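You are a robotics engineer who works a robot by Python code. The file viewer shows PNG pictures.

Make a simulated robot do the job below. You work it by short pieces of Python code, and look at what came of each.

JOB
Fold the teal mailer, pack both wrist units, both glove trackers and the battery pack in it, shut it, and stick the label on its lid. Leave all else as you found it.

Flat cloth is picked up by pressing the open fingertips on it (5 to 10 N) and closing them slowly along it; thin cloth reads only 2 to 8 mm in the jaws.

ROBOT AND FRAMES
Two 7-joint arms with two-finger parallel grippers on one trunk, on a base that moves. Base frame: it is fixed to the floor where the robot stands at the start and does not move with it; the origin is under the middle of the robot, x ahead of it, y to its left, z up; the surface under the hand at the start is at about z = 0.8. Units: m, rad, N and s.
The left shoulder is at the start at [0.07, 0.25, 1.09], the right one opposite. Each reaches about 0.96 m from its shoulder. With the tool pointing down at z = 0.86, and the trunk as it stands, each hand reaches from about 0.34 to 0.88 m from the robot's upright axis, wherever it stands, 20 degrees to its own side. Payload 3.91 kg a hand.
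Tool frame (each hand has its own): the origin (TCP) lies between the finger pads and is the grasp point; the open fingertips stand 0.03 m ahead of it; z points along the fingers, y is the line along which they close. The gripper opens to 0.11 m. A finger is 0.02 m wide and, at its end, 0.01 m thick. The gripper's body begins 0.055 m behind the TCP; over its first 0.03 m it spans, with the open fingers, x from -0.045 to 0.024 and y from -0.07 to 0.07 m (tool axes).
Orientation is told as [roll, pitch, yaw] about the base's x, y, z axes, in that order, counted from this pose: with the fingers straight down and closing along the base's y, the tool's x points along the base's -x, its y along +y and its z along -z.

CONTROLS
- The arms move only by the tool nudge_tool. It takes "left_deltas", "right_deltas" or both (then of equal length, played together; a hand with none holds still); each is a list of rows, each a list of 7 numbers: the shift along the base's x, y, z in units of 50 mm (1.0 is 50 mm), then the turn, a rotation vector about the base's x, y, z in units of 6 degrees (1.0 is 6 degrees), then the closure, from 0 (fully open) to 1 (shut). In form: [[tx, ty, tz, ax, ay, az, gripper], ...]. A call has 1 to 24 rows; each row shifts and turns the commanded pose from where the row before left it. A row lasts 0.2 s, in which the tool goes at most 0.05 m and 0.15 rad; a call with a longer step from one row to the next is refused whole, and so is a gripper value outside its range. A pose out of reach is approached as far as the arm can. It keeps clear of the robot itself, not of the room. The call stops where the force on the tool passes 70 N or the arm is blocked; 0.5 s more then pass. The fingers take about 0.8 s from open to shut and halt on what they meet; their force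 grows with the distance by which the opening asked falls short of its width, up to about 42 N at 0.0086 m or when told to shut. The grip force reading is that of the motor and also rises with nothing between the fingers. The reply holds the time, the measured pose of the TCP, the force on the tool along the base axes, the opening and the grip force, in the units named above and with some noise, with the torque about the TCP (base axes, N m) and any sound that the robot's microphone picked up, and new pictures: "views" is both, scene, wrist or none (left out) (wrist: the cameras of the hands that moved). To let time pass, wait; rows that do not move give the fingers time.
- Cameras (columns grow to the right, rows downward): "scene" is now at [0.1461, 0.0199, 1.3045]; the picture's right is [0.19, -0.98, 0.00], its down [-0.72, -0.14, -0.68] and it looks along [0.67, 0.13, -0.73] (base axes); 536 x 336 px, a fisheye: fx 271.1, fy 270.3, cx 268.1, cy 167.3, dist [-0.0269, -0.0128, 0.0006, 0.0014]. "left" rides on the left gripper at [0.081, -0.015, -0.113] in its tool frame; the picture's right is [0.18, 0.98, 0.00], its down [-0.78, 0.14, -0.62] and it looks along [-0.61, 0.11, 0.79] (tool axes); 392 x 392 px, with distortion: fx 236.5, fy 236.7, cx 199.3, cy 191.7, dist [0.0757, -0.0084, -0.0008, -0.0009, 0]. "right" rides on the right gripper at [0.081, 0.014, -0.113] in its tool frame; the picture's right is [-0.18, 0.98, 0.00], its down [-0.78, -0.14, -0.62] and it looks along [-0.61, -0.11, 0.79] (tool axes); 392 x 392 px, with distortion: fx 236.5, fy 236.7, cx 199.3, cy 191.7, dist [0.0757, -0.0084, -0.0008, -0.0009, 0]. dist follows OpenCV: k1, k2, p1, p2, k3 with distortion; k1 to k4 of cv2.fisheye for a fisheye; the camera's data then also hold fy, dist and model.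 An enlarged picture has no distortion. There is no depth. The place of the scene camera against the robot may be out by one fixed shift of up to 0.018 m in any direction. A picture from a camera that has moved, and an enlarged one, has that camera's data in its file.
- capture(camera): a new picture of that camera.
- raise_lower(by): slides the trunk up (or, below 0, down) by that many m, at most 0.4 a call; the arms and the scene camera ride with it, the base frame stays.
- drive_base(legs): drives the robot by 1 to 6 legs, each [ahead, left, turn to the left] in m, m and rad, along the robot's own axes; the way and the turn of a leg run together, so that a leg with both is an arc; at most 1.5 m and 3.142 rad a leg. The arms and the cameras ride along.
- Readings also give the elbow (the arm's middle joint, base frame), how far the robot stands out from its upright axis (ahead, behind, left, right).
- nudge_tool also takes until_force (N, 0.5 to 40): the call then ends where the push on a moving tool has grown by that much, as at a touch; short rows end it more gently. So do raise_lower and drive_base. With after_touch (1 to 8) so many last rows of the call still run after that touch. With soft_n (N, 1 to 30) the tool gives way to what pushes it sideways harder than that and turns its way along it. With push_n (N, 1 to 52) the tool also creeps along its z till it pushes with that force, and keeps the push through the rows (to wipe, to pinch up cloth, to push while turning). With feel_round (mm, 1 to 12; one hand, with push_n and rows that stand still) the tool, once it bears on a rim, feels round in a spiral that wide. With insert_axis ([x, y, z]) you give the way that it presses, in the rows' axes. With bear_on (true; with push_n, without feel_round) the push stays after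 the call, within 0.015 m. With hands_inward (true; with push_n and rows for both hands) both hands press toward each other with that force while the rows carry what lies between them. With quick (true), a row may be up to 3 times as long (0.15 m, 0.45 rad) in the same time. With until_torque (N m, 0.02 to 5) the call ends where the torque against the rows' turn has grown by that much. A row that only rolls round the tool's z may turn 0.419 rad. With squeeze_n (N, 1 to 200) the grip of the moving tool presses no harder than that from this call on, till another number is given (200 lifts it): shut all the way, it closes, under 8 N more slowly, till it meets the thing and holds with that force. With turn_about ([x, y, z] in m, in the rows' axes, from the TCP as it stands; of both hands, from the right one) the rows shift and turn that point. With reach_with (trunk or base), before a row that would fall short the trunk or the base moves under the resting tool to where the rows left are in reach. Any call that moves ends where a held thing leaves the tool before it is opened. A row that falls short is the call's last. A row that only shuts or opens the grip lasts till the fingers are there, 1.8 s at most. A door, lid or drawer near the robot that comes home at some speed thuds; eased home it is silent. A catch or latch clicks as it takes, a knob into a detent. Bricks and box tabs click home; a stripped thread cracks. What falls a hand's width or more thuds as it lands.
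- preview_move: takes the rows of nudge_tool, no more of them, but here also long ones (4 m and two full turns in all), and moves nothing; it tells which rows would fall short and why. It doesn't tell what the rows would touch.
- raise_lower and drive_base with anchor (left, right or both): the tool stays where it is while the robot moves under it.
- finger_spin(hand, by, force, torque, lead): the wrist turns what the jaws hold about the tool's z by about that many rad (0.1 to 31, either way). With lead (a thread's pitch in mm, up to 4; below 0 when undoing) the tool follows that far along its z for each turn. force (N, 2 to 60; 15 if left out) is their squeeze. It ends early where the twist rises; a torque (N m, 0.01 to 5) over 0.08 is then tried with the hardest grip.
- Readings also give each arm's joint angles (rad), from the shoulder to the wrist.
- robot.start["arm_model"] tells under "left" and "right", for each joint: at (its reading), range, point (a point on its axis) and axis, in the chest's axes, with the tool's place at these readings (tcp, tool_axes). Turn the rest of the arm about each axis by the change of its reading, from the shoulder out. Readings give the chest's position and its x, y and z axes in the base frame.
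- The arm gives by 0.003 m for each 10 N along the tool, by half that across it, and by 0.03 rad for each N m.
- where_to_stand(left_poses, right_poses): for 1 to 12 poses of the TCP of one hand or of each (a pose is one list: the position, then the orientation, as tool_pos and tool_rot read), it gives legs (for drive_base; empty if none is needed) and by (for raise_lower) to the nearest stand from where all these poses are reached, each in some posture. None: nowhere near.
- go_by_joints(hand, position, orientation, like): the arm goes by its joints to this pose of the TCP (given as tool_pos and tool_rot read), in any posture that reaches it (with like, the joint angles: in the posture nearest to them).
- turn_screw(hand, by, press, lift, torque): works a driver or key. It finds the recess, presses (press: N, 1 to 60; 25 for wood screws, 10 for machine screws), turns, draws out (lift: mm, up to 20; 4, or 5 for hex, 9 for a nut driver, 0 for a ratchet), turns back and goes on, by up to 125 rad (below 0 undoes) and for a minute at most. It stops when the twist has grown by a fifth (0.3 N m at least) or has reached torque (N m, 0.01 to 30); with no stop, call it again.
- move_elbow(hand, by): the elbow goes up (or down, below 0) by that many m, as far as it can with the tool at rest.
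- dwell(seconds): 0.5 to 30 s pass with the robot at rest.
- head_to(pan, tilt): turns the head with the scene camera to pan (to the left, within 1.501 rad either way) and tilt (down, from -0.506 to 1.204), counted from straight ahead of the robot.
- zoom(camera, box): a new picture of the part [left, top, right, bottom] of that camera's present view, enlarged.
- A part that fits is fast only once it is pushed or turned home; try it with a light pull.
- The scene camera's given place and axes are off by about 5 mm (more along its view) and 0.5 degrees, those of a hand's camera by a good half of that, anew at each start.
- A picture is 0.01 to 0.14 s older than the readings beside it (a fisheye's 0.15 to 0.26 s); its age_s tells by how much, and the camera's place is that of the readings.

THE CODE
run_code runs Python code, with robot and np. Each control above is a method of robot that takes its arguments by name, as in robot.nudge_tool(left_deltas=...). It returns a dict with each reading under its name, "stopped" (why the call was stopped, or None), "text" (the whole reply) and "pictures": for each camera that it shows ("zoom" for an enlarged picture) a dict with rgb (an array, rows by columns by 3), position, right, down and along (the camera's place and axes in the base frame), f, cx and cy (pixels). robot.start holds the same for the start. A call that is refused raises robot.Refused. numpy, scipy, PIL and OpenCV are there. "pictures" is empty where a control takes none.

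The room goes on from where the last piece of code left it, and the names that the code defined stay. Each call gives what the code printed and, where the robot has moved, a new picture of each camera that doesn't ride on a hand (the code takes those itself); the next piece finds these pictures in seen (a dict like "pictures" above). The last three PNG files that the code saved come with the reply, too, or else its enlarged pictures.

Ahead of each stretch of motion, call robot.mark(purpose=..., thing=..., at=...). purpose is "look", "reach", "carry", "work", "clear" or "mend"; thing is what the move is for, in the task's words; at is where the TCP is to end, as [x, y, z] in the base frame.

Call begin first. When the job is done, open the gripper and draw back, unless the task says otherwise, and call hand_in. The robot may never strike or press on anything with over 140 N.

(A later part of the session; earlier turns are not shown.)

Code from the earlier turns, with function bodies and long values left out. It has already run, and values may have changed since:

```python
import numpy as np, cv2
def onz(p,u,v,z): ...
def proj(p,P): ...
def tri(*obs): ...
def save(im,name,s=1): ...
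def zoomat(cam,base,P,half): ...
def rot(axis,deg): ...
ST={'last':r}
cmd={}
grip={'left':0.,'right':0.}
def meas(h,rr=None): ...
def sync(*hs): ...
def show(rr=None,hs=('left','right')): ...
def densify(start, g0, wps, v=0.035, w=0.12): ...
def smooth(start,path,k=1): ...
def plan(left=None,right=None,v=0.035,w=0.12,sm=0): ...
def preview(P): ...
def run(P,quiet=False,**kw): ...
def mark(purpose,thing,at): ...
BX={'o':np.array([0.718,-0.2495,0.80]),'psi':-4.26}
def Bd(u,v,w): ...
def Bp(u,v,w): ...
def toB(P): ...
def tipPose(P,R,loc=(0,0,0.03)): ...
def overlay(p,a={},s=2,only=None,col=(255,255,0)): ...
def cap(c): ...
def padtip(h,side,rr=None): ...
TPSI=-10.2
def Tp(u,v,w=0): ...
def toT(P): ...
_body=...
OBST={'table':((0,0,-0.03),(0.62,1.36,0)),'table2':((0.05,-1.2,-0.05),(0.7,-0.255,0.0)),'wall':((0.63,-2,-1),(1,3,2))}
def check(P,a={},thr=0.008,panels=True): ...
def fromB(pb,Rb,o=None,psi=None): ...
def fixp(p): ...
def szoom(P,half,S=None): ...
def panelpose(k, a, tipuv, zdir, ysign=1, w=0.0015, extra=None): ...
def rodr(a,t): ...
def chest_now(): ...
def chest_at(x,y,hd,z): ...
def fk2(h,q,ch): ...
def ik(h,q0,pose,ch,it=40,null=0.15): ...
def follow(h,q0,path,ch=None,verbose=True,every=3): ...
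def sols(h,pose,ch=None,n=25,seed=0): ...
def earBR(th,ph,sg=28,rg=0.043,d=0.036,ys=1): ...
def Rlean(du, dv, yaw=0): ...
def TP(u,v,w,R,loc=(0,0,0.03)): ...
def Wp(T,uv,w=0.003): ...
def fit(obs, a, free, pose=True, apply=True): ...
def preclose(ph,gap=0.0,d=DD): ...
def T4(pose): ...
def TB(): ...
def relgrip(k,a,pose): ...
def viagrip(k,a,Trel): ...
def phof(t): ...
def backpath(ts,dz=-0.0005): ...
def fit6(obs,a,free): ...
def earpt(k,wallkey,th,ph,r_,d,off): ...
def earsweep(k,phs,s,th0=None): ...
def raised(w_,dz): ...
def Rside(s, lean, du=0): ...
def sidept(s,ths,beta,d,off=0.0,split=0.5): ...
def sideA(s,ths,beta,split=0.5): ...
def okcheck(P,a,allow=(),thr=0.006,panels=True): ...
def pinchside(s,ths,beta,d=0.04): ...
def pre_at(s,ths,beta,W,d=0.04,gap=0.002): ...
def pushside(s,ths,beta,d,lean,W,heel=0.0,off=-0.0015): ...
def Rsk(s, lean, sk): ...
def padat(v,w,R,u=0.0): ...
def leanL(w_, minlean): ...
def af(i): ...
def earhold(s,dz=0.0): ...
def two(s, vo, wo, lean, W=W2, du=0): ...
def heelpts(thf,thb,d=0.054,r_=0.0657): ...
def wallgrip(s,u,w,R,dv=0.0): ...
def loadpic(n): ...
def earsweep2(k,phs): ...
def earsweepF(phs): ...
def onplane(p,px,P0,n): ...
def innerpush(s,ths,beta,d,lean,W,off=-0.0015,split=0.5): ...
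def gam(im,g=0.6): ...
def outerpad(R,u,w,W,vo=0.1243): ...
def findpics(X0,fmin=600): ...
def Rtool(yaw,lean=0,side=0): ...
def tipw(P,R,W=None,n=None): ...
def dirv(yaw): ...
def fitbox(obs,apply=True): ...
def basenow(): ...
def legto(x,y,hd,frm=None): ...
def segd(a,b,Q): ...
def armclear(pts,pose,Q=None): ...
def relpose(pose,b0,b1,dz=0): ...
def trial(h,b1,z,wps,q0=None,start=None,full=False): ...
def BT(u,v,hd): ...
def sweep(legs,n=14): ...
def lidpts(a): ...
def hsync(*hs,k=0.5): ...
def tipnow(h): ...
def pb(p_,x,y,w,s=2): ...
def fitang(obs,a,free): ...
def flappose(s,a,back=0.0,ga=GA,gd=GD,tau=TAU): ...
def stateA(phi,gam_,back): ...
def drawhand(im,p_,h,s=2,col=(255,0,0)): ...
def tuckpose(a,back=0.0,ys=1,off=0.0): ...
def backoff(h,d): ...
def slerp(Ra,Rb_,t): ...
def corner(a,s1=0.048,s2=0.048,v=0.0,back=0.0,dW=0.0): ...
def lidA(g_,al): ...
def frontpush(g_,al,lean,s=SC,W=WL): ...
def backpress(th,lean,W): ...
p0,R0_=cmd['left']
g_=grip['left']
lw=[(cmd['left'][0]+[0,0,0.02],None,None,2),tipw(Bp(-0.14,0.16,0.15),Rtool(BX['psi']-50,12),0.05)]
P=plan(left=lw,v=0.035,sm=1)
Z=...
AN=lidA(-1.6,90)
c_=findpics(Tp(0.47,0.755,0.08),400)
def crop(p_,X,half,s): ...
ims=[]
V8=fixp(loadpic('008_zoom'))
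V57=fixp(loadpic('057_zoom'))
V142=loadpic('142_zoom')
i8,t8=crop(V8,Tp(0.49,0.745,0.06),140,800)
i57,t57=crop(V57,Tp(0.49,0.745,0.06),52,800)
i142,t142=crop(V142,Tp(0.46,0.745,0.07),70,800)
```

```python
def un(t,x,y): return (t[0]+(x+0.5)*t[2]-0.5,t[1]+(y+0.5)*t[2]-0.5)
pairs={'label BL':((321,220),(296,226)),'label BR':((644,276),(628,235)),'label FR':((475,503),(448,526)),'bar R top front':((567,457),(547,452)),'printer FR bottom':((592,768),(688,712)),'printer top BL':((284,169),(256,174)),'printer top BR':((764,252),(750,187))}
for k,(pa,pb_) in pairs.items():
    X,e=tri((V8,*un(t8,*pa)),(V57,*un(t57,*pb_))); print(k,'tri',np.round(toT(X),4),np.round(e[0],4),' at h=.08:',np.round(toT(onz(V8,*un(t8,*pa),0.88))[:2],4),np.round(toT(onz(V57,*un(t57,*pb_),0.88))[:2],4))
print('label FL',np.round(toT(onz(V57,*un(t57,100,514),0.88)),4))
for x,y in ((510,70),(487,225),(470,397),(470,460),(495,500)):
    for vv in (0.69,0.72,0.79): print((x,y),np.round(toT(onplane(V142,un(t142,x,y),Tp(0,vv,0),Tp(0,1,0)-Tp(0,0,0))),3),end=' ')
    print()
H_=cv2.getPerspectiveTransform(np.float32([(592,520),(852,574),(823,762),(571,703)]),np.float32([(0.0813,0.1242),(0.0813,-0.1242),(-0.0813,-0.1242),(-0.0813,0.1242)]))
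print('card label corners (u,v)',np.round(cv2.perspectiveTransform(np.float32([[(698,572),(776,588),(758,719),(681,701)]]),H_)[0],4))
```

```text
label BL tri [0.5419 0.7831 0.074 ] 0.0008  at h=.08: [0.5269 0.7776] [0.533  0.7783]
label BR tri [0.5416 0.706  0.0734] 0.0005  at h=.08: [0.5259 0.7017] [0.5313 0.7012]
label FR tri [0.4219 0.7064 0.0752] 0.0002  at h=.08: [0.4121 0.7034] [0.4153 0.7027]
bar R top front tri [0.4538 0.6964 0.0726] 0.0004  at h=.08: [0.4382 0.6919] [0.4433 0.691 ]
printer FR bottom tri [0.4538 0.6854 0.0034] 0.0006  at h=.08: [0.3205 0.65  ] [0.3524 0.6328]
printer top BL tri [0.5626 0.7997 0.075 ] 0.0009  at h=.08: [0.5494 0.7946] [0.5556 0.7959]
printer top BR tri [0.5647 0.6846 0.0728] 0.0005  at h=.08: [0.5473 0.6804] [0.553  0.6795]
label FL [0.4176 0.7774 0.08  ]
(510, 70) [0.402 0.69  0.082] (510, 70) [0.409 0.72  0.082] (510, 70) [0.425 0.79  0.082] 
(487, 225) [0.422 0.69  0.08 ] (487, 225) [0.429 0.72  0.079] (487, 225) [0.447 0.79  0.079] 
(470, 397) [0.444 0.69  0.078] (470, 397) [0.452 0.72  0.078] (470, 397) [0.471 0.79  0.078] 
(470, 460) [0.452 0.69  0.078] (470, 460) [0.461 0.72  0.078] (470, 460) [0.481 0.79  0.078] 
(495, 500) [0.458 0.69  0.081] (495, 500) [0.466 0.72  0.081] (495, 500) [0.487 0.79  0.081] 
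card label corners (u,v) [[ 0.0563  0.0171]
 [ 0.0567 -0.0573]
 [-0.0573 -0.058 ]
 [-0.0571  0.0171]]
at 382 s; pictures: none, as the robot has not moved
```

```python
S=cap('scene'); ims=[]
for h in ('left','right'):
    pos,R_=meas(h); Zh=szoom(pos-0.07*R_[:,2],42,S); im=cv2.resize(gam(Zh['rgb'],0.7),None,fx=1.5,fy=1.5,interpolation=cv2.INTER_CUBIC)
    for hw,col in ((0.06,(255,255,0)),(0.07,(255,0,0))):
        for zz in (-0.055,-0.105):
            pts=np.array([pos+R_@np.array([x,y,zz]) for x,y in ((0.024,-hw),(0.024,hw),(-0.03,hw),(-0.03,-hw))]); uv=(proj(Zh,pts)+0.5)*1.5-0.5
            cv2.polylines(im,[np.round(uv*16).astype(np.int32)],True,col,1,cv2.LINE_AA,4)
    ims.append(im)
save(np.hstack(ims),'hands.png',1)
```

```text
at 382 s; pictures: hands.png
```

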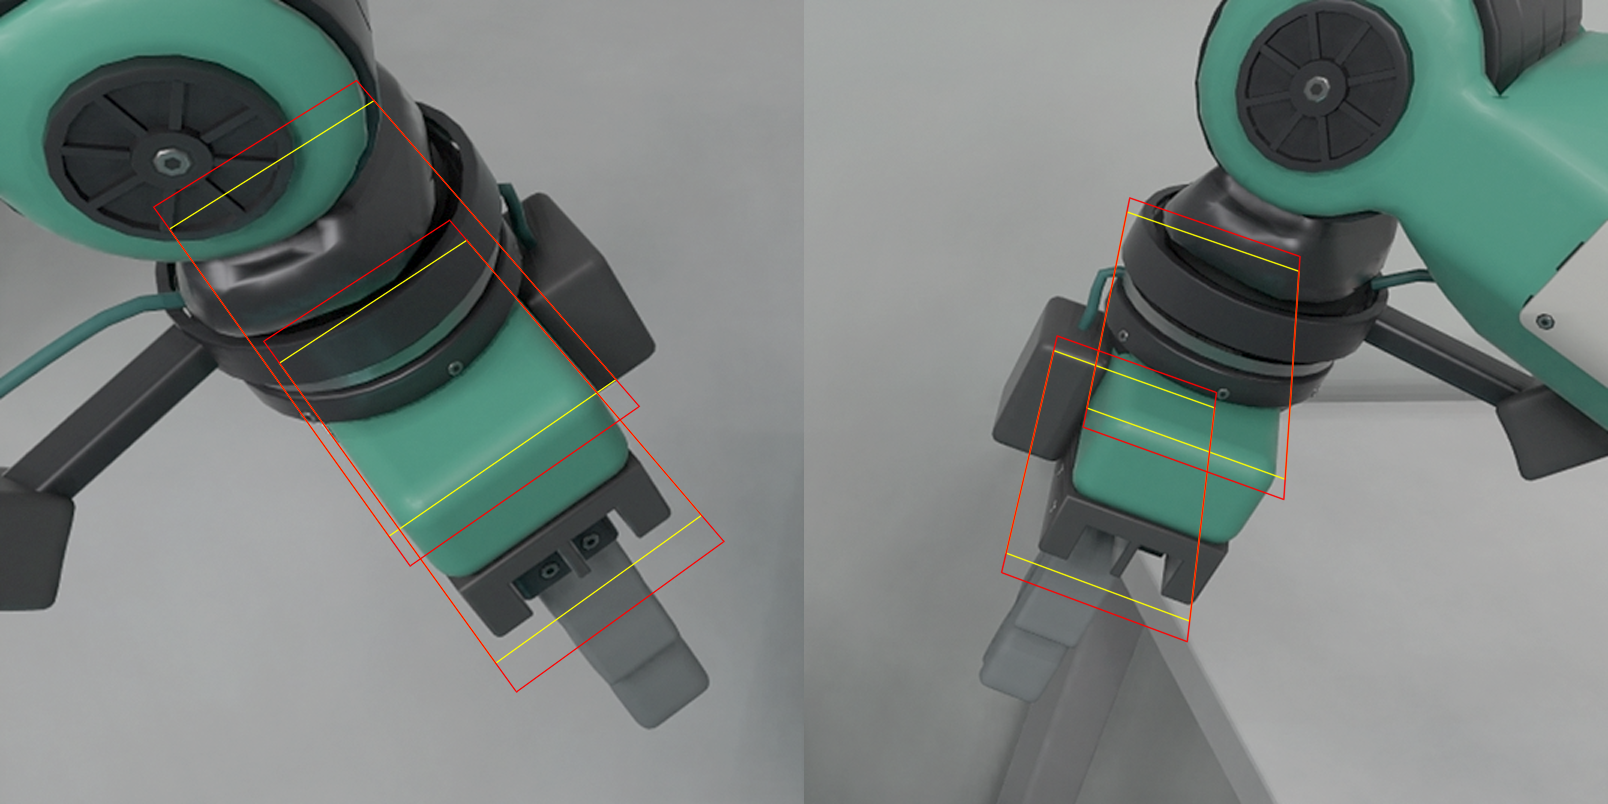

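```python
_body0=_body.copy(); _body=_body0*[1,0.054/0.07,1]
OBST['printer']=((0.453,0.684,0),(0.566,0.803,0.074)); OBST['bar']=((0.449,0.694,0.070),(0.456,0.795,0.074))
LAB={'c':Tp(0.482,0.7445,0.0748),'yaw':TPSI}
PSI=45; LG=np.array([-0.044,-0.0165,0])   # tip centre in the label's frame
def Tlab(c,yaw,pitch=0):
    T=np.eye(4); T[:3,:3]=rot([0,0,1],yaw)@rot([0,1,0],pitch); T[:3,3]=c; return T
def labpose(T,back=0.0,up=0.0,psi=None,lg=None):
    psi=PSI if psi is None else psi; lg=LG if lg is None else lg
    z=dirv(psi); x=dirv(psi-90); Rl_=np.c_[x,np.cross(z,x),z]
    tip=T[:3,:3]@(lg-back*z+[0,0,up])+T[:3,3]; R_=T[:3,:3]@Rl_; return (tipPose(tip,R_),R_)
def Tplace(pitch,dz=0.0):   # far edge on the lid
    far=Bp(0.059,-0.020,0.0768+dz); T=Tlab(far,BX['psi'],pitch); T[:3,3]=far-T[:3,:3]@[0.06,0,0]; return T
BOXP=np.array([Bp(u,v,0.08) for u in np.linspace(-.08,.08,6) for v in np.linspace(-.125,.125,8)])
T0=Tlab(LAB['c'],LAB['yaw'])
for (u,v,hd,z) in [(-0.36,0.52,-8,1.19),(-0.34,0.54,-8,1.19),(-0.34,0.54,-12,1.19),(-0.33,0.55,-10,1.15),(-0.35,0.50,-6,1.15)]:
    b1=BT(u,v,hd); print((u,v,hd,z),'backpack',round(np.hypot(b1[0]-0.37,b1[1]+0.24)-0.29,3))
    wps=[labpose(T0,0.16,0.08)+(0.7,),labpose(T0,0.05)+(0.7,),labpose(T0)+(0.7,),labpose(T0,0.06,0.03)+(1,),labpose(Tplace(8,0.05))+(1,),labpose(Tplace(8))+(1,),labpose(Tplace(8),0.05)+(1,)]
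    o,path,cl=trial('right',b1,z,wps,full=True); ip=int(np.argmin([np.linalg.norm(w_[0]-wps[2][0]) for w_ in path])); il=int(np.argmin([np.linalg.norm(w_[0]-wps[5][0]) for w_ in path]))
    print('  R err %.3f card %.3f box %.3f'%(max(e for q,e,p_ in o),min(cl),min(armclear(p_,w_,BOXP) for (q,e,p_),w_ in list(zip(o,path))[:ip+3])),'q6 range',np.round([min(q[5] for q,e,p_ in o),max(q[5] for q,e,p_ in o)],2))
    for i in (ip,il): print('     ',np.round(o[i][0],2),'elbow',np.round(toT(o[i][2][3]),2),'ext %.3f'%np.linalg.norm(o[i][2][5]-o[i][2][1]))
    e,c,cl,q,el,ext=trial('left',b1,z,[tipw(Bp(0.05,0.0,0.14),Rtool(BX['psi']-80,25)),tipw(Bp(0.052,-0.02,0.078),Rtool(BX['psi']-80,25))]); print('  L err %.3f card %.3f ext %.3f'%(e,c,ext),np.round(q,2),np.round(el,2))
```

```text
(-0.36, 0.52, -8, 1.19) backpack 0.063
  R err 0.000 card 0.059 box 0.014 q6 range [-1.65  0.54]
      [ 0.86 -0.34 -0.92  0.57 -0.24  0.23 -0.85] elbow [-0.02  0.37  0.16] ext 0.750
      [ 0.    1.23 -0.52  1.89  0.01  0.44 -0.51] elbow [-0.36 -0.11  0.25] ext 0.485
  L err 0.000 card 0.149 ext 0.704 [ 1.36 -0.22 -1.58  0.94  1.45 -1.05 -0.15] [0.11 0.6  0.31]
(-0.34, 0.54, -8, 1.19) backpack 0.068
  R err 0.000 card 0.059 box 0.007 q6 range [-1.65  0.62]
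      [ 0.79 -0.23 -0.96  0.79 -0.32  0.14 -0.74] elbow [-0.01  0.35  0.13] ext 0.726
      [-0.12  1.28 -0.43  1.89  0.09  0.5  -0.58] elbow [-0.35 -0.1   0.27] ext 0.485
  L err 0.000 card 0.124 ext 0.706 [ 1.36 -0.26 -1.58  0.93  1.43 -1.06 -0.11] [0.12 0.6  0.31]
(-0.34, 0.54, -12, 1.19) backpack 0.068
  R err 0.000 card 0.059 box 0.015 q6 range [-1.65  0.6 ]
      [ 0.83 -0.33 -1.02  0.66 -0.19  0.2  -0.84] elbow [-0.01  0.36  0.15] ext 0.741
      [ 0.24  1.26 -0.78  1.86  0.09  0.49 -0.57] elbow [-0.35 -0.1   0.26] ext 0.494
  L err 0.000 card 0.142 ext 0.689 [ 1.37 -0.16 -1.59  1.03  1.42 -1.04 -0.04] [0.14 0.61 0.31]
(-0.33, 0.55, -10, 1.15) backpack 0.071
  R err 0.000 card 0.059 box -0.008 q6 range [-1.65  0.66]
      [ 0.84 -0.18 -1.08  0.94 -0.23  0.03 -0.69] elbow [0.01 0.33 0.1 ] ext 0.705
      [ 0.13  1.41 -0.69  1.94  0.29  0.51 -0.68] elbow [-0.35 -0.1   0.28] ext 0.468
  L err 0.000 card 0.107 ext 0.693 [ 1.43 -0.23 -1.58  1.01  1.46 -1.08 -0.03] [0.14 0.61 0.3 ]
(-0.35, 0.5, -6, 1.15) backpack 0.041
  R err 0.000 card 0.059 box -0.014 q6 range [-1.65  0.47]
      [ 0.84 -0.27 -0.94  0.78 -0.43  0.07 -0.62] elbow [0.   0.33 0.11] ext 0.727
      [-0.26  1.27 -0.22  2.03 -0.01  0.36 -0.45] elbow [-0.36 -0.13  0.22] ext 0.441
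  L err 0.000 card 0.132 ext 0.686 [ 1.43 -0.19 -1.58  1.06  1.49 -1.09 -0.1 ] [0.12 0.6  0.3 ]
at 382 s; pictures: none, as the robot has not moved
```

```python
hsync(); PSI=55; LG=np.array([-0.0455,-0.0175,0])
for (u,v,hd,z) in [(-0.37,0.66,8,1.19),(-0.36,0.72,5,1.19),(-0.36,0.62,12,1.19)]:
    b1=BT(u,v,hd); print((u,v,hd,z)); sweep([legto(*b1)])
    wps=[labpose(T0,0.05)+(0.7,),labpose(T0)+(0.7,),labpose(T0,0.10,0.06)+(1,)]
    o,path,cl=trial('right',b1,z,wps,full=True); ip=int(np.argmin([np.linalg.norm(w_[0]-wps[1][0]) for w_ in path]))
    print('  R err %.3f card %.3f box %.3f'%(max(e for q,e,p_ in o),min(cl),min(armclear(p_,w_,BOXP) for (q,e,p_),w_ in zip(o,path))),'q6 range',np.round([min(q[5] for q,e,p_ in o),max(q[5] for q,e,p_ in o)],2))
    print('     ',np.round(o[ip][0],2),'elbow',np.round(toT(o[ip][2][3]),2),'ext %.3f'%np.linalg.norm(o[ip][2][5]-o[ip][2][1]))
    check({'right':path[:ip+1]},AN,thr=0.025)
```

```text
(-0.37, 0.66, 8, 1.19)
end [ 0.221  0.212 -0.038] {'backpack': 0.018, 'edge': 0.37, 'left arm-card': 0.17, 'left': (0.099, ('f+', 'card_3')), 'right arm-card': 0.173, 'right': (0.111, ('f-', 'sR'))}
  R err 0.000 card 0.081 box 0.021 q6 range [-1.64  0.29]
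      [ 0.93  0.47 -1.3   1.16  0.55  0.29 -1.08] elbow [0.05 0.3  0.18] ext 0.666
check 18 rows
   ('right', 'body', 'table') [(15, 21), (16, 21), (17, 21)]
   ('right', 'wrist', 'table') [(15, 17), (16, 17), (17, 17)]
   ('right', 'f+', 'printer') [(16, 23), (17, 8)]
   ('right', 'f+', 'bar') [(16, 22), (17, 12)]
   ('right', 'f-', 'printer') [(17, 19)]
   ('right', 'f-', 'bar') [(17, 18)]
(-0.36, 0.72, 5, 1.19)
end [ 0.241  0.269 -0.091] {'backpack': 0.021, 'edge': 0.36, 'left arm-card': 0.15, 'left': (0.078, ('f+', 'card_3')), 'right arm-card': 0.15, 'right': (0.111, ('f-', 'iR'))}
  R err 0.000 card 0.081 box 0.053 q6 range [-1.64  0.41]
      [ 1.04  0.54 -1.52  1.19  0.78  0.4  -1.16] elbow [0.06 0.32 0.21] ext 0.660
check 18 rows
   ('right', 'body', 'table') [(15, 21), (16, 21), (17, 21)]
   ('right', 'wrist', 'table') [(15, 17), (16, 17), (17, 17)]
   ('right', 'f+', 'printer') [(16, 23), (17, 8)]
   ('right', 'f+', 'bar') [(16, 22), (17, 12)]
   ('right', 'f-', 'printer') [(17, 19)]
   ('right', 'f-', 'bar') [(17, 18)]
(-0.36, 0.62, 12, 1.19)
end [0.223 0.171 0.031] {'backpack': 0.009, 'edge': 0.36, 'left arm-card': 0.178, 'left': (0.106, ('f+', 'card_2')), 'right arm-card': 0.163, 'right': (0.111, ('f-', 'iR'))}
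  R err 0.000 card 0.081 box -0.008 q6 range [-1.64  0.18]
      [ 0.79  0.47 -1.08  1.24  0.29  0.18 -0.96] elbow [0.06 0.28 0.14] ext 0.650
check 17 rows
   ('right', 'body', 'table') [(14, 21), (15, 21), (16, 21)]
   ('right', 'wrist', 'table') [(14, 17), (15, 17), (16, 17)]
   ('right', 'f+', 'printer') [(15, 23), (16, 8)]
   ('right', 'f+', 'bar') [(15, 22), (16, 12)]
   ('right', 'f-', 'printer') [(16, 19)]
   ('right', 'f-', 'bar') [(16, 18)]
at 382 s; pictures: none, as the robot has not moved
```

```python
PSI=42; LG=np.array([-0.0445,-0.0185,0])
mid=np.array([0.06,-0.04,np.radians(-10.5)])
for (u,v,hd,z) in [(-0.37,0.76,3,1.19),(-0.37,0.82,0,1.19),(-0.38,0.82,5,1.19)]:
    b1=BT(u,v,hd); print((u,v,hd,z)); sweep([legto(*mid),legto(*b1,frm=mid)])
    wps=[labpose(T0,0.05)+(0.7,),labpose(T0)+(0.7,),labpose(T0,0.10,0.06)+(1,)]
    o,path,cl=trial('right',b1,z,wps,full=True); ip=int(np.argmin([np.linalg.norm(w_[0]-wps[1][0]) for w_ in path]))
    print('  R err %.3f card %.3f box %.3f'%(max(e for q,e,p_ in o),min(cl),min(armclear(p_,w_,BOXP) for (q,e,p_),w_ in zip(o,path))),'q6 range',np.round([min(q[5] for q,e,p_ in o),max(q[5] for q,e,p_ in o)],2))
    print('     ',np.round(o[ip][0],2),'elbow',np.round(toT(o[ip][2][3]),2),'ext %.3f'%np.linalg.norm(o[ip][2][5]-o[ip][2][1]))
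    check({'right':path[:ip+1]},AN,thr=0.04)
check({'right':[labpose(Tplace(8))+(0.99,)]},AN,thr=0.02)
```

```text
(-0.37, 0.76, 3, 1.19)
end [ 0.238  0.311 -0.126] {'backpack': 0.044, 'edge': 0.37, 'left arm-card': 0.153, 'left': (0.081, ('f+', 'card_3')), 'right arm-card': 0.14, 'right': (0.111, ('f-', 'sL'))}
  R err 0.000 card 0.053 box 0.065 q6 range [-1.64  0.12]
      [ 0.71  0.45 -0.94  1.27  0.08  0.12 -0.84] elbow [-0.03  0.37  0.12] ext 0.644
check 17 rows
   ('right', 'body', 'table') [(13, 34), (14, 21), (15, 21), (16, 21)]
   ('right', 'f+', 'card1') [(14, 39), (15, 33), (16, 32)]
   ('right', 'body', 'card_3') [(14, 38), (15, 30), (16, 30)]
   ('right', 'cam', 'table') [(14, 39), (15, 39), (16, 39)]
   ('right', 'wrist', 'table') [(14, 17), (15, 17), (16, 17)]
   ('right', 'f+', 'printer') [(15, 27), (16, 9)]
   ('right', 'f+', 'bar') [(15, 26), (16, 13)]
   ('right', 'f-', 'printer') [(15, 32), (16, 19)]
   ('right', 'f-', 'bar') [(15, 29), (16, 18)]
   ('right', 'body', 'card1') [(15, 25), (16, 12)]
   ('right', 'body', 'card_4') [(15, 30), (16, 29)]
   ('right', 'body', 'card_5') [(15, 35), (16, 35)]
(-0.37, 0.82, 0, 1.19)
end [ 0.249  0.37  -0.178] {'backpack': 0.044, 'edge': 0.37, 'left arm-card': 0.144, 'left': (0.072, ('f+', 'card_3')), 'right arm-card': 0.122, 'right': (0.093, ('body', 'card_8'))}
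  R err 0.000 card 0.053 box 0.087 q6 range [-1.64  0.22]
      [ 0.82  0.52 -1.11  1.23  0.37  0.22 -1.  ] elbow [-0.03  0.38  0.15] ext 0.652
check 17 rows
   ('right', 'body', 'card_3') [(12, 40), (13, 38), (14, 38), (15, 30), (16, 30)]
   ('right', 'body', 'card_4') [(12, 40), (13, 38), (15, 30), (16, 29)]
   ('right', 'body', 'table') [(13, 34), (14, 21), (15, 21), (16, 21)]
   ('right', 'f+', 'card1') [(14, 39), (15, 33), (16, 32)]
   ('right', 'cam', 'table') [(14, 39), (15, 39), (16, 39)]
   ('right', 'wrist', 'table') [(14, 17), (15, 17), (16, 17)]
   ('right', 'f+', 'printer') [(15, 27), (16, 9)]
   ('right', 'f+', 'bar') [(15, 26), (16, 13)]
   ('right', 'f-', 'printer') [(15, 32), (16, 19)]
   ('right', 'f-', 'bar') [(15, 29), (16, 18)]
   ('right', 'body', 'card1') [(15, 25), (16, 12)]
   ('right', 'body', 'card_5') [(15, 35), (16, 35)]
(-0.38, 0.82, 5, 1.19)
end [ 0.239  0.371 -0.091] {'backpack': 0.044, 'edge': 0.38, 'left arm-card': 0.168, 'left': (0.097, ('f+', 'card_3')), 'right arm-card': 0.073, 'right': (0.045, ('body', 'card_8'))}
  R err 0.000 card 0.050 box 0.087 q6 range [-1.64  0.2 ]
      [ 0.73  0.61 -0.99  1.28  0.27  0.2  -0.93] elbow [-0.03  0.38  0.15] ext 0.642
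check 17 rows
   ('right', 'body', 'card_8') ((0, 40), '..', (2, 34), '..', (7, 35))
   ('right', 'f+', 'card_4') [(2, 38), (3, 37), (4, 36), (5, 37), (6, 39)]
   ('right', 'f+', 'card_5') [(2, 39), (3, 38), (4, 39)]
   ('right', 'body', 'card_7') ((2, 40), '..', (5, 33), '..', (10, 38))
   ('right', 'body', 'card_6') ((4, 39), '..', (8, 30), '..', (12, 40))
   ('right', 'body', 'card_5') ((6, 34), '..', (9, 28), '..', (16, 35))
   ('right', 'body', 'card_4') ((7, 34), '..', (10, 28), '..', (16, 29))
   ('right', 'body', 'card_3') ((8, 35), '..', (15, 30), '..', (16, 30))
   ('right', 'body', 'card_2') [(10, 37), (11, 39), (12, 34), (13, 37)]
   ('right', 'body', 'table') [(13, 34), (14, 21), (15, 21), (16, 21)]
   ('right', 'f+', 'card1') [(14, 39), (15, 33), (16, 32)]
   ('right', 'cam', 'table') [(14, 39), (15, 39), (16, 39)]
   ('right', 'wrist', 'table') [(14, 17), (15, 17), (16, 17)]
   ('right', 'f+', 'printer') [(15, 27), (16, 9)]
   ('right', 'f+', 'bar') [(15, 26), (16, 13)]
   ('right', 'f-', 'printer') [(15, 32), (16, 19)]
   ('right', 'f-', 'bar') [(15, 29), (16, 18)]
   ('right', 'body', 'card1') [(15, 25), (16, 12)]
check 1 rows
   ('right', 'f+', 'front') [(0, 4)]
   ('right', 'f+', 'lid') [(0, 3)]
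   ('right', 'f+', 'tuck') [(0, 6)]
   ('right', 'f-', 'lid') [(0, 17)]
   ('right', 'body', 'front') [(0, 13)]
   ('right', 'body', 'eFR') [(0, 16)]
   ('right', 'body', 'sR') [(0, 16)]
   ('right', 'body', 'tR') [(0, 17)]
   ('right', 'body', 'iR') [(0, 17)]
at 382 s; pictures: none, as the robot has not moved
```

```python
F_=BT(-0.37,0.76,3); legs=[legto(*mid),legto(*F_,frm=mid)]
mark('reach','label',labpose(T0)[0])
rr=robot.drive_base(legs=legs); ST['last']=rr; sync(); print(rr['stopped'],basenow(),np.round(toT(np.r_[basenow()[:2],0.8]),3))
for h in cmd: print(h,np.round(toT(cmd[h][0]),3))
S=cap('scene'); Zp=szoom(Tp(0.49,0.745,0.06),40,S); save(gam(Zp['rgb'],0.7),'p.png',2)
```

```text
None [ 0.2422  0.3107 -0.121 ] [-0.366  0.761  0.   ]
left [0.139 0.949 0.18 ]
right [0.293 0.554 0.221]
at 387 s; pictures: scene, p.png
```

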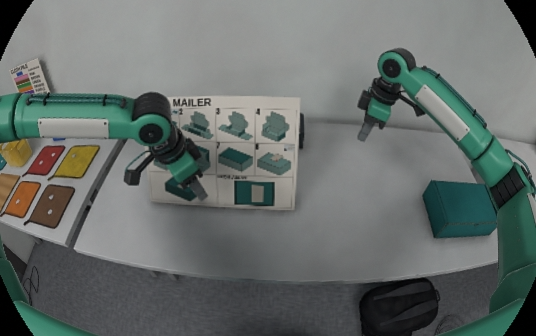

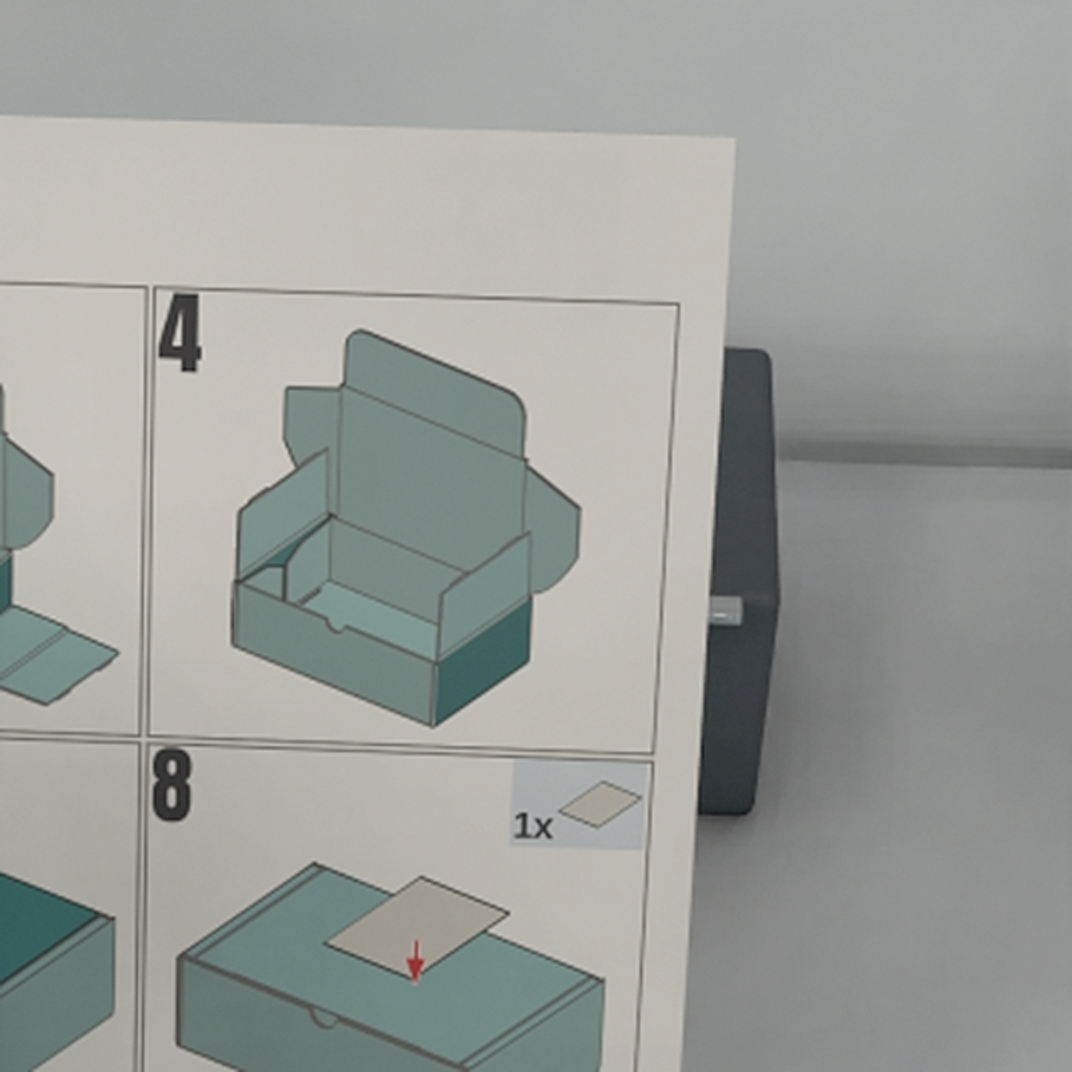

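```python
X,e=tri((Zp,741/2,612/2),(V8,*un(t8,567,457)),(V57,*un(t57,547,452))); print('bar',np.round(toT(X),4),np.round(e,4))
print('printer front foot',np.round(toT(onz(Zp,752/2,813/2,0.8)),4))
pp=labpose(T0,0.055,0.022); Rn=rot(pp[1][:,0],1)@pp[1]; sg=-1 if Rn[2,2]>0 else 1
Rn=rot(pp[1][:,0],sg*10)@pp[1]; tipn=pp[0]+0.03*pp[1][:,2]
rw=[tipw(Tp(0.385,0.655,0.125),slerp(cmd['right'][1],Rn,0.62),0.02),tipw(tipn,Rn,0.032)]
P=plan(right=rw,v=0.035,w=0.13,sm=1)
o=follow('right',ST['last']['right_joint angles'],P['right'],every=3); print('card',min(armclear(p_,w_) for (q,e,p_),w_ in zip(o,P['right'])),'box',min(armclear(p_,w_,BOXP) for (q,e,p_),w_ in zip(o,P['right'])))
if okcheck(P,AN,thr=0.025):
    rr=run(P,views='wrist'); print('elbow',np.round(toT(rr['right_elbow']),3)); Rr_=rr['pictures']['right']; save(gam(Rr_['rgb'],0.8),'r.png',2)
    Rz=zoomat('right',Rr_,Tp(0.47,0.74,0.075),75); save(gam(Rz['rgb'],0.8),'r2.png',2)
```

```text
bar [0.4492 0.6944 0.0753] [0.0003 0.0008 0.0006]
printer front foot [0.4599 0.6841 0.    ]
0 [ 1.2   0.72 -1.01  1.64  1.31 -1.64 -0.47] err 0.000 elbow [ 0.54 -0.24  1.09] wrist [ 0.83 -0.03  1.2 ]
3 [ 1.12  0.73 -1.05  1.72  1.08 -1.32 -0.61] err 0.000 elbow [ 0.53 -0.24  1.06] wrist [ 0.81 -0.01  1.15]
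6 [ 1.02  0.72 -1.08  1.72  0.84 -0.96 -0.74] err 0.000 elbow [ 0.52 -0.23  1.03] wrist [0.8  0.   1.08]
9 [ 0.89  0.71 -1.09  1.68  0.62 -0.57 -0.87] err 0.000 elbow [ 0.5  -0.23  1.  ] wrist [0.79 0.   1.01]
12 [ 0.79  0.67 -1.08  1.55  0.43 -0.13 -1.  ] err 0.000 elbow [ 0.49 -0.21  0.97] wrist [ 0.8  -0.01  0.94]
card 0.05892323410030149 box 0.06663423263012001
right p [0.955  0.0911 0.9028] err mm [-0.3  1.6  0.8] deg [-0.2  0.1 -0.1] F [-0.2, 0.5, 0.2] T [0.02, -0.02, -0.04] w 0.0321 gf 0.1 q [ 0.79  0.67 -1.09  1.56  0.39 -0.14 -0.97]
t 390.1 stopped None ["right joints allow a turn about the tool's z of: [4.887, -4.363]"]
elbow [-0.035  0.291  0.173]
at 390 s; pictures: scene, r.png, r2.png
```

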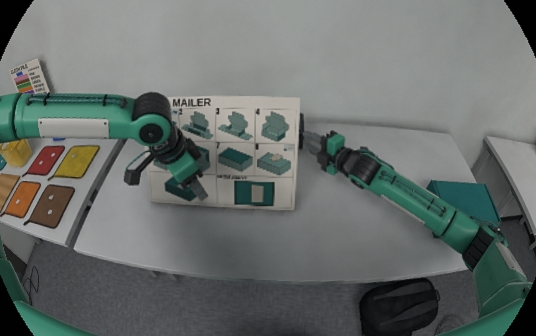

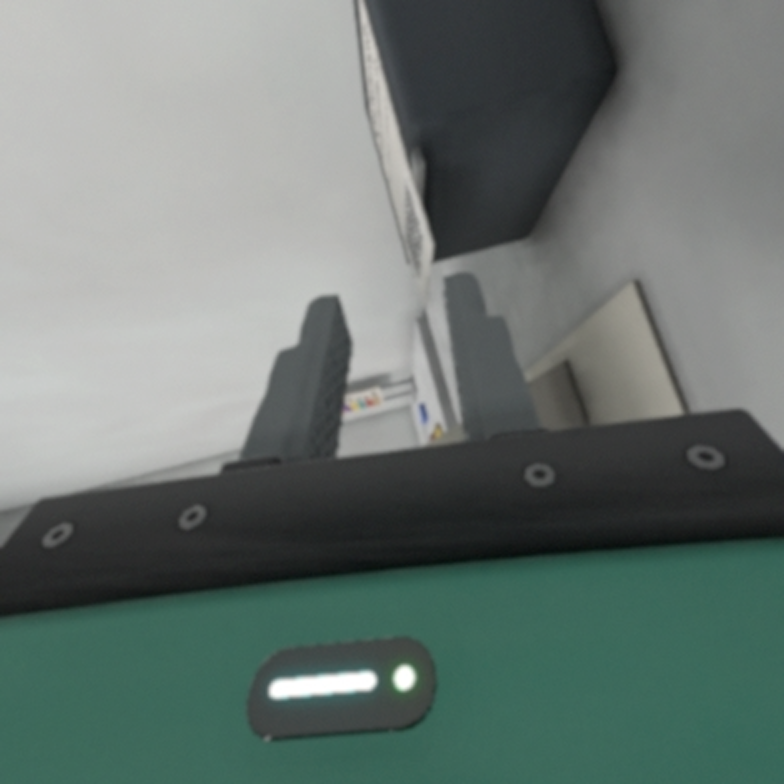

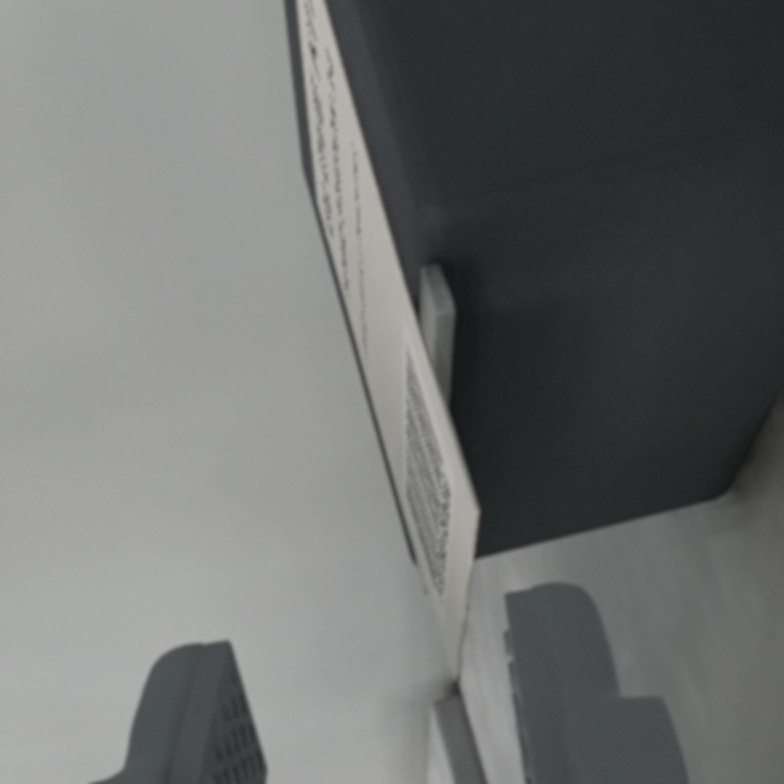

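```python
import inspect
print(cmd['right'],grip)
print(T0, LAB, PSI, LG)
print(labpose(T0), labpose(T0,0.05))
```

```text
(array([0.95529557, 0.08950036, 0.90200945]), array([[ 5.26955795e-01, -1.47582317e-01,  8.36980913e-01],
       [-8.49892693e-01, -9.15049136e-02,  5.18950153e-01],
       [ 8.29586762e-17, -9.84807753e-01, -1.73648178e-01]])) {'left': 0.5454545454545454, 'right': 0.7090909090909091}
[[ 0.98419561  0.17708474  0.          1.07422187]
 [-0.17708474  0.98419561  0.          0.14437879]
 [ 0.          0.          1.          0.8748    ]
 [ 0.          0.          0.          1.        ]] {'c': array([1.07422187, 0.14437879, 0.8748    ]), 'yaw': -10.2} 42 [-0.0445 -0.0185  0.    ]
(array([1.00165232, 0.11824276, 0.8748    ]), array([[ 0.5269558 ,  0.        ,  0.84989269],
       [-0.84989269,  0.        ,  0.5269558 ],
       [ 0.        , -1.        ,  0.        ]])) (array([0.95915768, 0.09189497, 0.8748    ]), array([[ 0.5269558 ,  0.        ,  0.84989269],
       [-0.84989269,  0.        ,  0.5269558 ],
       [ 0.        , -1.        ,  0.        ]]))
at 390 s; pictures: none, as the robot has not moved
```

```python
Rr_=cap('right'); S=cap('scene')
import cv2
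def lab_corners(T):
    return [ (T@np.array([sx*0.06,sy*0.0385,0,1]))[:3] for sx,sy in [(-1,-1),(-1,1),(1,1),(1,-1)]]
def drawlab(p,T,s=2):
    im=cv2.resize(p['rgb'],None,fx=s,fy=s,interpolation=cv2.INTER_CUBIC).copy()
    cs=lab_corners(T)
    pts=[np.array(proj(p,c)).ravel()[:2]*s+ (s-1)/2 for c in cs]
    for q in pts: cv2.circle(im,(int(round(q[0])),int(round(q[1]))),3,(255,0,0),1)
    return im,pts
im,pts=drawlab(Rr_,T0,2); print(np.round(pts,1)); save(im,'r.png')
Z=szoom(LAB['c'],0.13,S)
im2,pts2=drawlab(Z,T0,1); print(np.round(pts2,1)); save(im2,'z.png')
```

```text
[[431.9 254. ]
 [424.1 318.7]
 [371.4 127.3]
 [357.8  -9.8]]
Traceback (most recent call last):
  File "code179", line 13, in <module>
    Z=szoom(LAB['c'],0.13,S)
  File "code34", line 6, in szoom
    S=S or cap('scene'); return fixp(zoomat('scene',S,P,half))
                                     ~~~~~~^^^^^^^^^^^^^^^^^^
  File "code7", line 6, in zoomat
    return robot.zoom(camera=cam,box=[int(u-half),int(v-half),int(u+half),int(v+half)])['pictures']['zoom']
           ~~~~~~~~~~^^^^^^^^^^^^^^^^^^^^^^^^^^^^^^^^^^^^^^^^^^^^^^^^^^^^^^^^^^^^^^^^^^
Refused: the box must be [left, top, right, bottom]
at 390 s; pictures: r.png
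```

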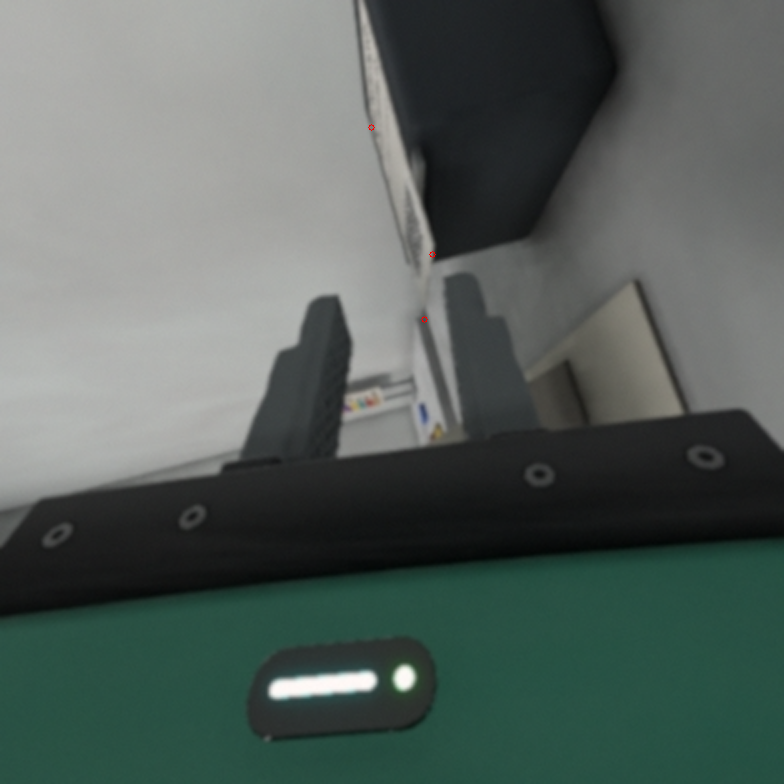

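```python
Rz=fixp(robot.zoom(camera='right',box=[165,50,285,170])['pictures']['zoom'])
print(Rz['rgb'].shape,Rz['f'],Rz['cx'],Rz['cy'])
im,pts=drawlab(Rz,T0,2); print(np.round(pts,1)); save(im,'r.png')
Z=szoom(LAB['c'],35,S)
im2,pts2=drawlab(Z,T0,2); print(np.round(pts2,1)); save(im2,'z.png')
save(S['rgb'],'s.png',2)
```

```text
(392, 392, 3) 778.1 112.5 458.1
[[ 326.2  472.1]
 [ 303.   687.6]
 [ 132.9   79.9]
 [  91.8 -333.3]]
[[706.4 731.8]
 [339.3 719.1]
 [360.  385.7]
 [693.7 396.2]]
at 390 s; pictures: r.png, z.png, s.png
```

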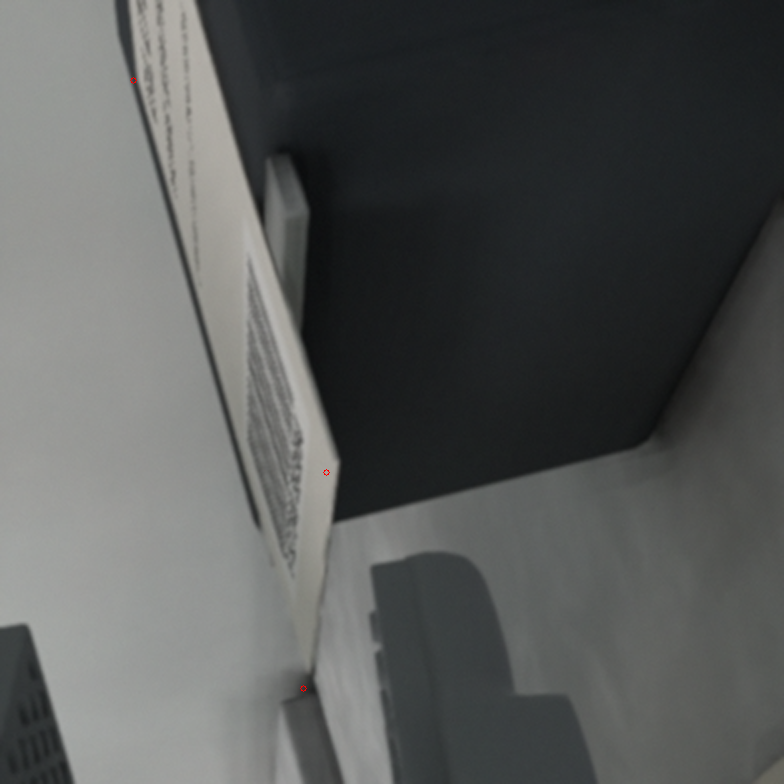

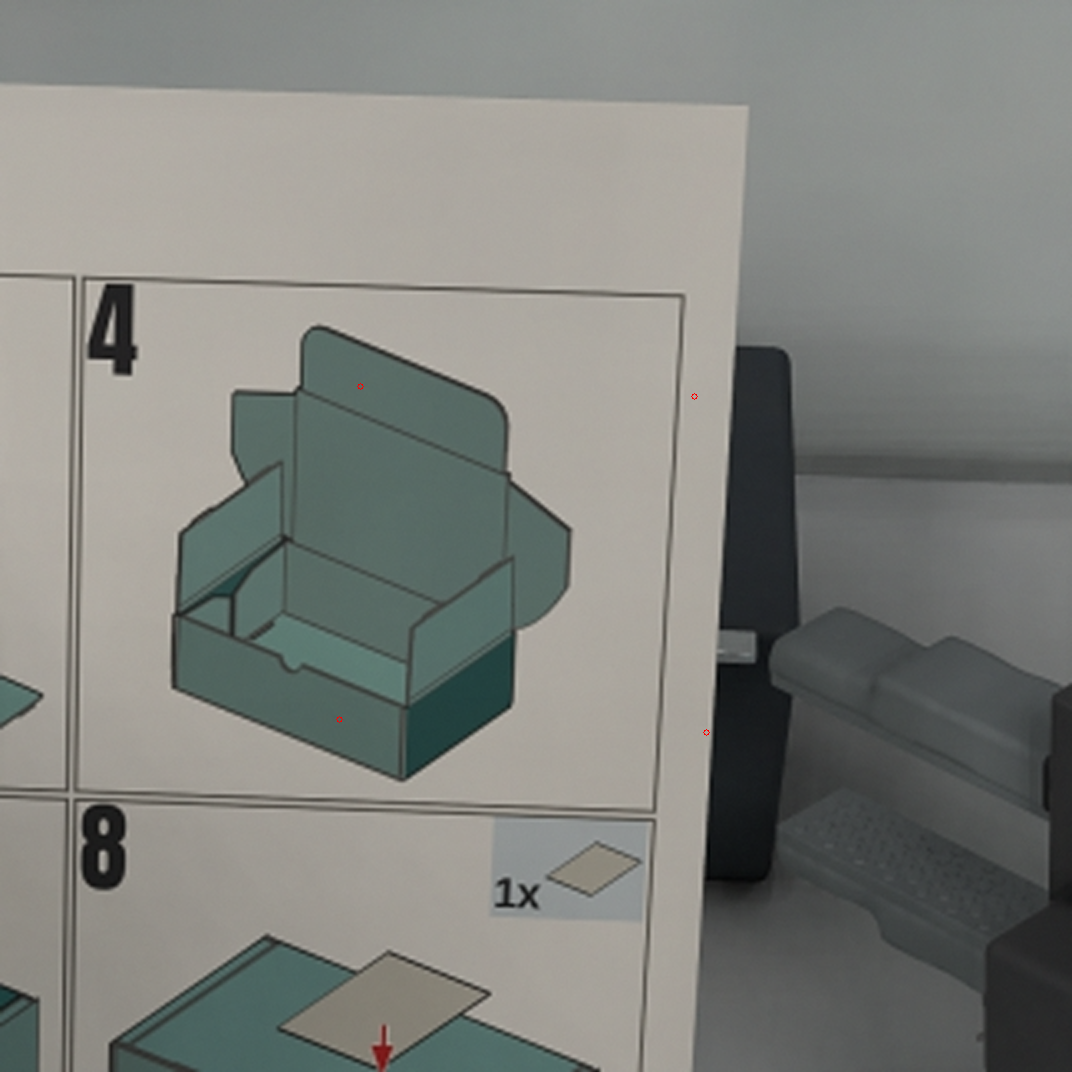

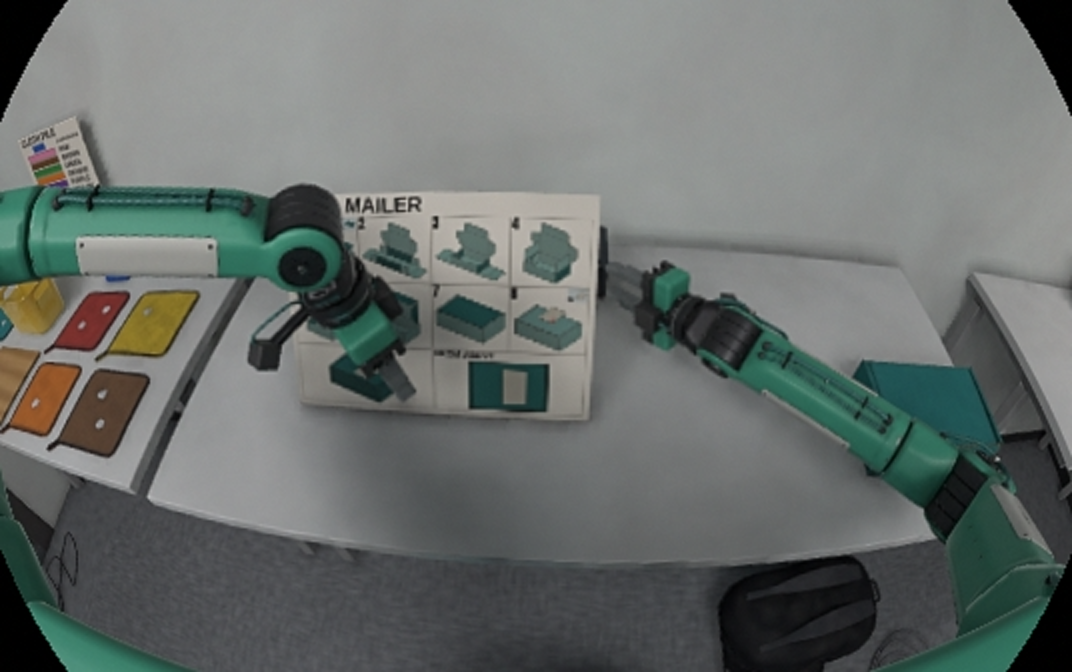

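```python
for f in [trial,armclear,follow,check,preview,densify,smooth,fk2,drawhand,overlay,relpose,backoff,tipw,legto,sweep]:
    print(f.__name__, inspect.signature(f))
LAB['c']=LAB['c']+np.array([0,0,-0.0015]); T0=Tlab(LAB['c'],LAB['yaw'])
g=grip['right']
w1=labpose(T0,0.035,0.0); w2=labpose(T0,0.012,0.0)
P=plan(right=[(w1[0],w1[1],g),(w2[0],w2[1],g)],v=0.02,w=0.08)
print(type(P), {k:(len(v) if hasattr(v,'__len__') else v) for k,v in P.items()} if isinstance(P,dict) else len(P))
try:
    print(okcheck(P,AN))
except Exception as e: print('ok',e)
try:
    print(trial(P))
except Exception as e: print('trial',e)
print(ST['last']['text'][:1800])
```

```text
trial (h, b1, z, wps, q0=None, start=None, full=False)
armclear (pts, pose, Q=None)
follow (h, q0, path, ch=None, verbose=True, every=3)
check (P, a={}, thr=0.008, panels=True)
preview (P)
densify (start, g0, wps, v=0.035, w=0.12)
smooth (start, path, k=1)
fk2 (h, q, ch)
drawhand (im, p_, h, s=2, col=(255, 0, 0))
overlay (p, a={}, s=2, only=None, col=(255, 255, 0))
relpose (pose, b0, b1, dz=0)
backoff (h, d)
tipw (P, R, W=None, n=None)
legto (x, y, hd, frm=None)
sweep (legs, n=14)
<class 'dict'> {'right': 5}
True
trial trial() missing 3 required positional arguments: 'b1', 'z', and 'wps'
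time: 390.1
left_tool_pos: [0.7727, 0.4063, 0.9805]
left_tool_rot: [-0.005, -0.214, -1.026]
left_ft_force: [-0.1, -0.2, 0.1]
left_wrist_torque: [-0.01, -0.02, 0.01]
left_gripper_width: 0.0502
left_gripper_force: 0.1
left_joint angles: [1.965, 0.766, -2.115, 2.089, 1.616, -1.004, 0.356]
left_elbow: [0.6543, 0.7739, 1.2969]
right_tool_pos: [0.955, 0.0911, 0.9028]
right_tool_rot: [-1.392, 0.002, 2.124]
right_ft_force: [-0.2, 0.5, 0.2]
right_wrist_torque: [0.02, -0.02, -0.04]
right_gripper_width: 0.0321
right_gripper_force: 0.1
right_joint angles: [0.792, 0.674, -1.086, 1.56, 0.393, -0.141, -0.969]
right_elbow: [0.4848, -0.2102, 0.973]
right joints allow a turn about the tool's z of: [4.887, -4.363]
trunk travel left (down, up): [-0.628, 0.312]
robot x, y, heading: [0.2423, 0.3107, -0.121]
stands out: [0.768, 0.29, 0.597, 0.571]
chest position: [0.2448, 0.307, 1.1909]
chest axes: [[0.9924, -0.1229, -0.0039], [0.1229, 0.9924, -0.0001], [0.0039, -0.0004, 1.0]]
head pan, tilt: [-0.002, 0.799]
at 390 s; pictures: scene
```

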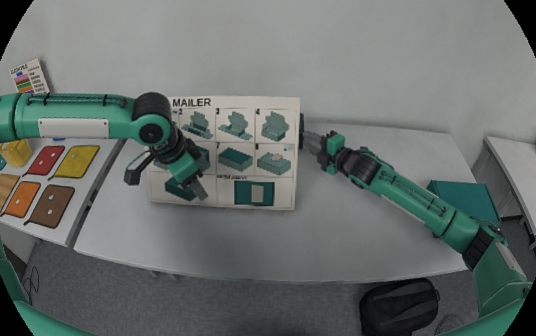

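```python
g=grip['right']
w1=labpose(T0,0.045,0.003); w1b=labpose(T0,0.03,0.0); w2=labpose(T0,0.003,0.0)
P=plan(right=[(w1[0],w1[1],g),(w1b[0],w1b[1],g),(w2[0],w2[1],g)],v=0.012,w=0.08)
print(len(P['right']),okcheck(P,AN))
mark('reach','label',w2[0])
r=run(P,until_force=4,views='wrist')
show()
Rr_=cap('right'); 
Rz=fixp(robot.zoom(camera='right',box=[135,80,275,220])['pictures']['zoom'])
im,pts=drawlab(Rz,T0,2); print(np.round(pts,1)); save(im,'r.png')
im,pts=drawlab(Rr_,T0,2); save(im,'r2.png')
```

```text
8 True
right p [0.9973 0.1172 0.8722] err mm [-1.8  0.5 -1.1] deg [0.  0.3 0. ] F [1.0, 0.2, -0.1] T [-0.01, -0.01, 0.0] w 0.0321 gf 0.1 q [ 0.72  0.47 -0.96  1.29  0.28  0.11 -1.02]
t 394.0 stopped None ["right joints allow a turn about the tool's z of: [4.712, -3.142]"]
left p [0.7727 0.4065 0.9805] err mm [0.  0.4 0. ] deg [0. 0. 0.] F [0.8, -0.1, -0.2] T [-0.01, -0.01, 0.03] w 0.0502 gf 0.1 q [ 1.96  0.77 -2.12  2.09  1.61 -1.    0.36]
right p [0.9973 0.1172 0.8722] err mm [-1.8  0.5 -1.1] deg [0.  0.3 0. ] F [1.0, 0.2, -0.1] T [-0.01, -0.01, 0.0] w 0.0321 gf 0.1 q [ 0.72  0.47 -0.96  1.29  0.28  0.11 -1.02]
t 394.0 stopped None ["right joints allow a turn about the tool's z of: [4.712, -3.142]"]
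[[ 347.2  469.7]
 [ 413.7  600. ]
 [ 326.5  -45.5]
 [ 229.1 -451.4]]
at 394 s; pictures: scene, r.png, r2.png
```

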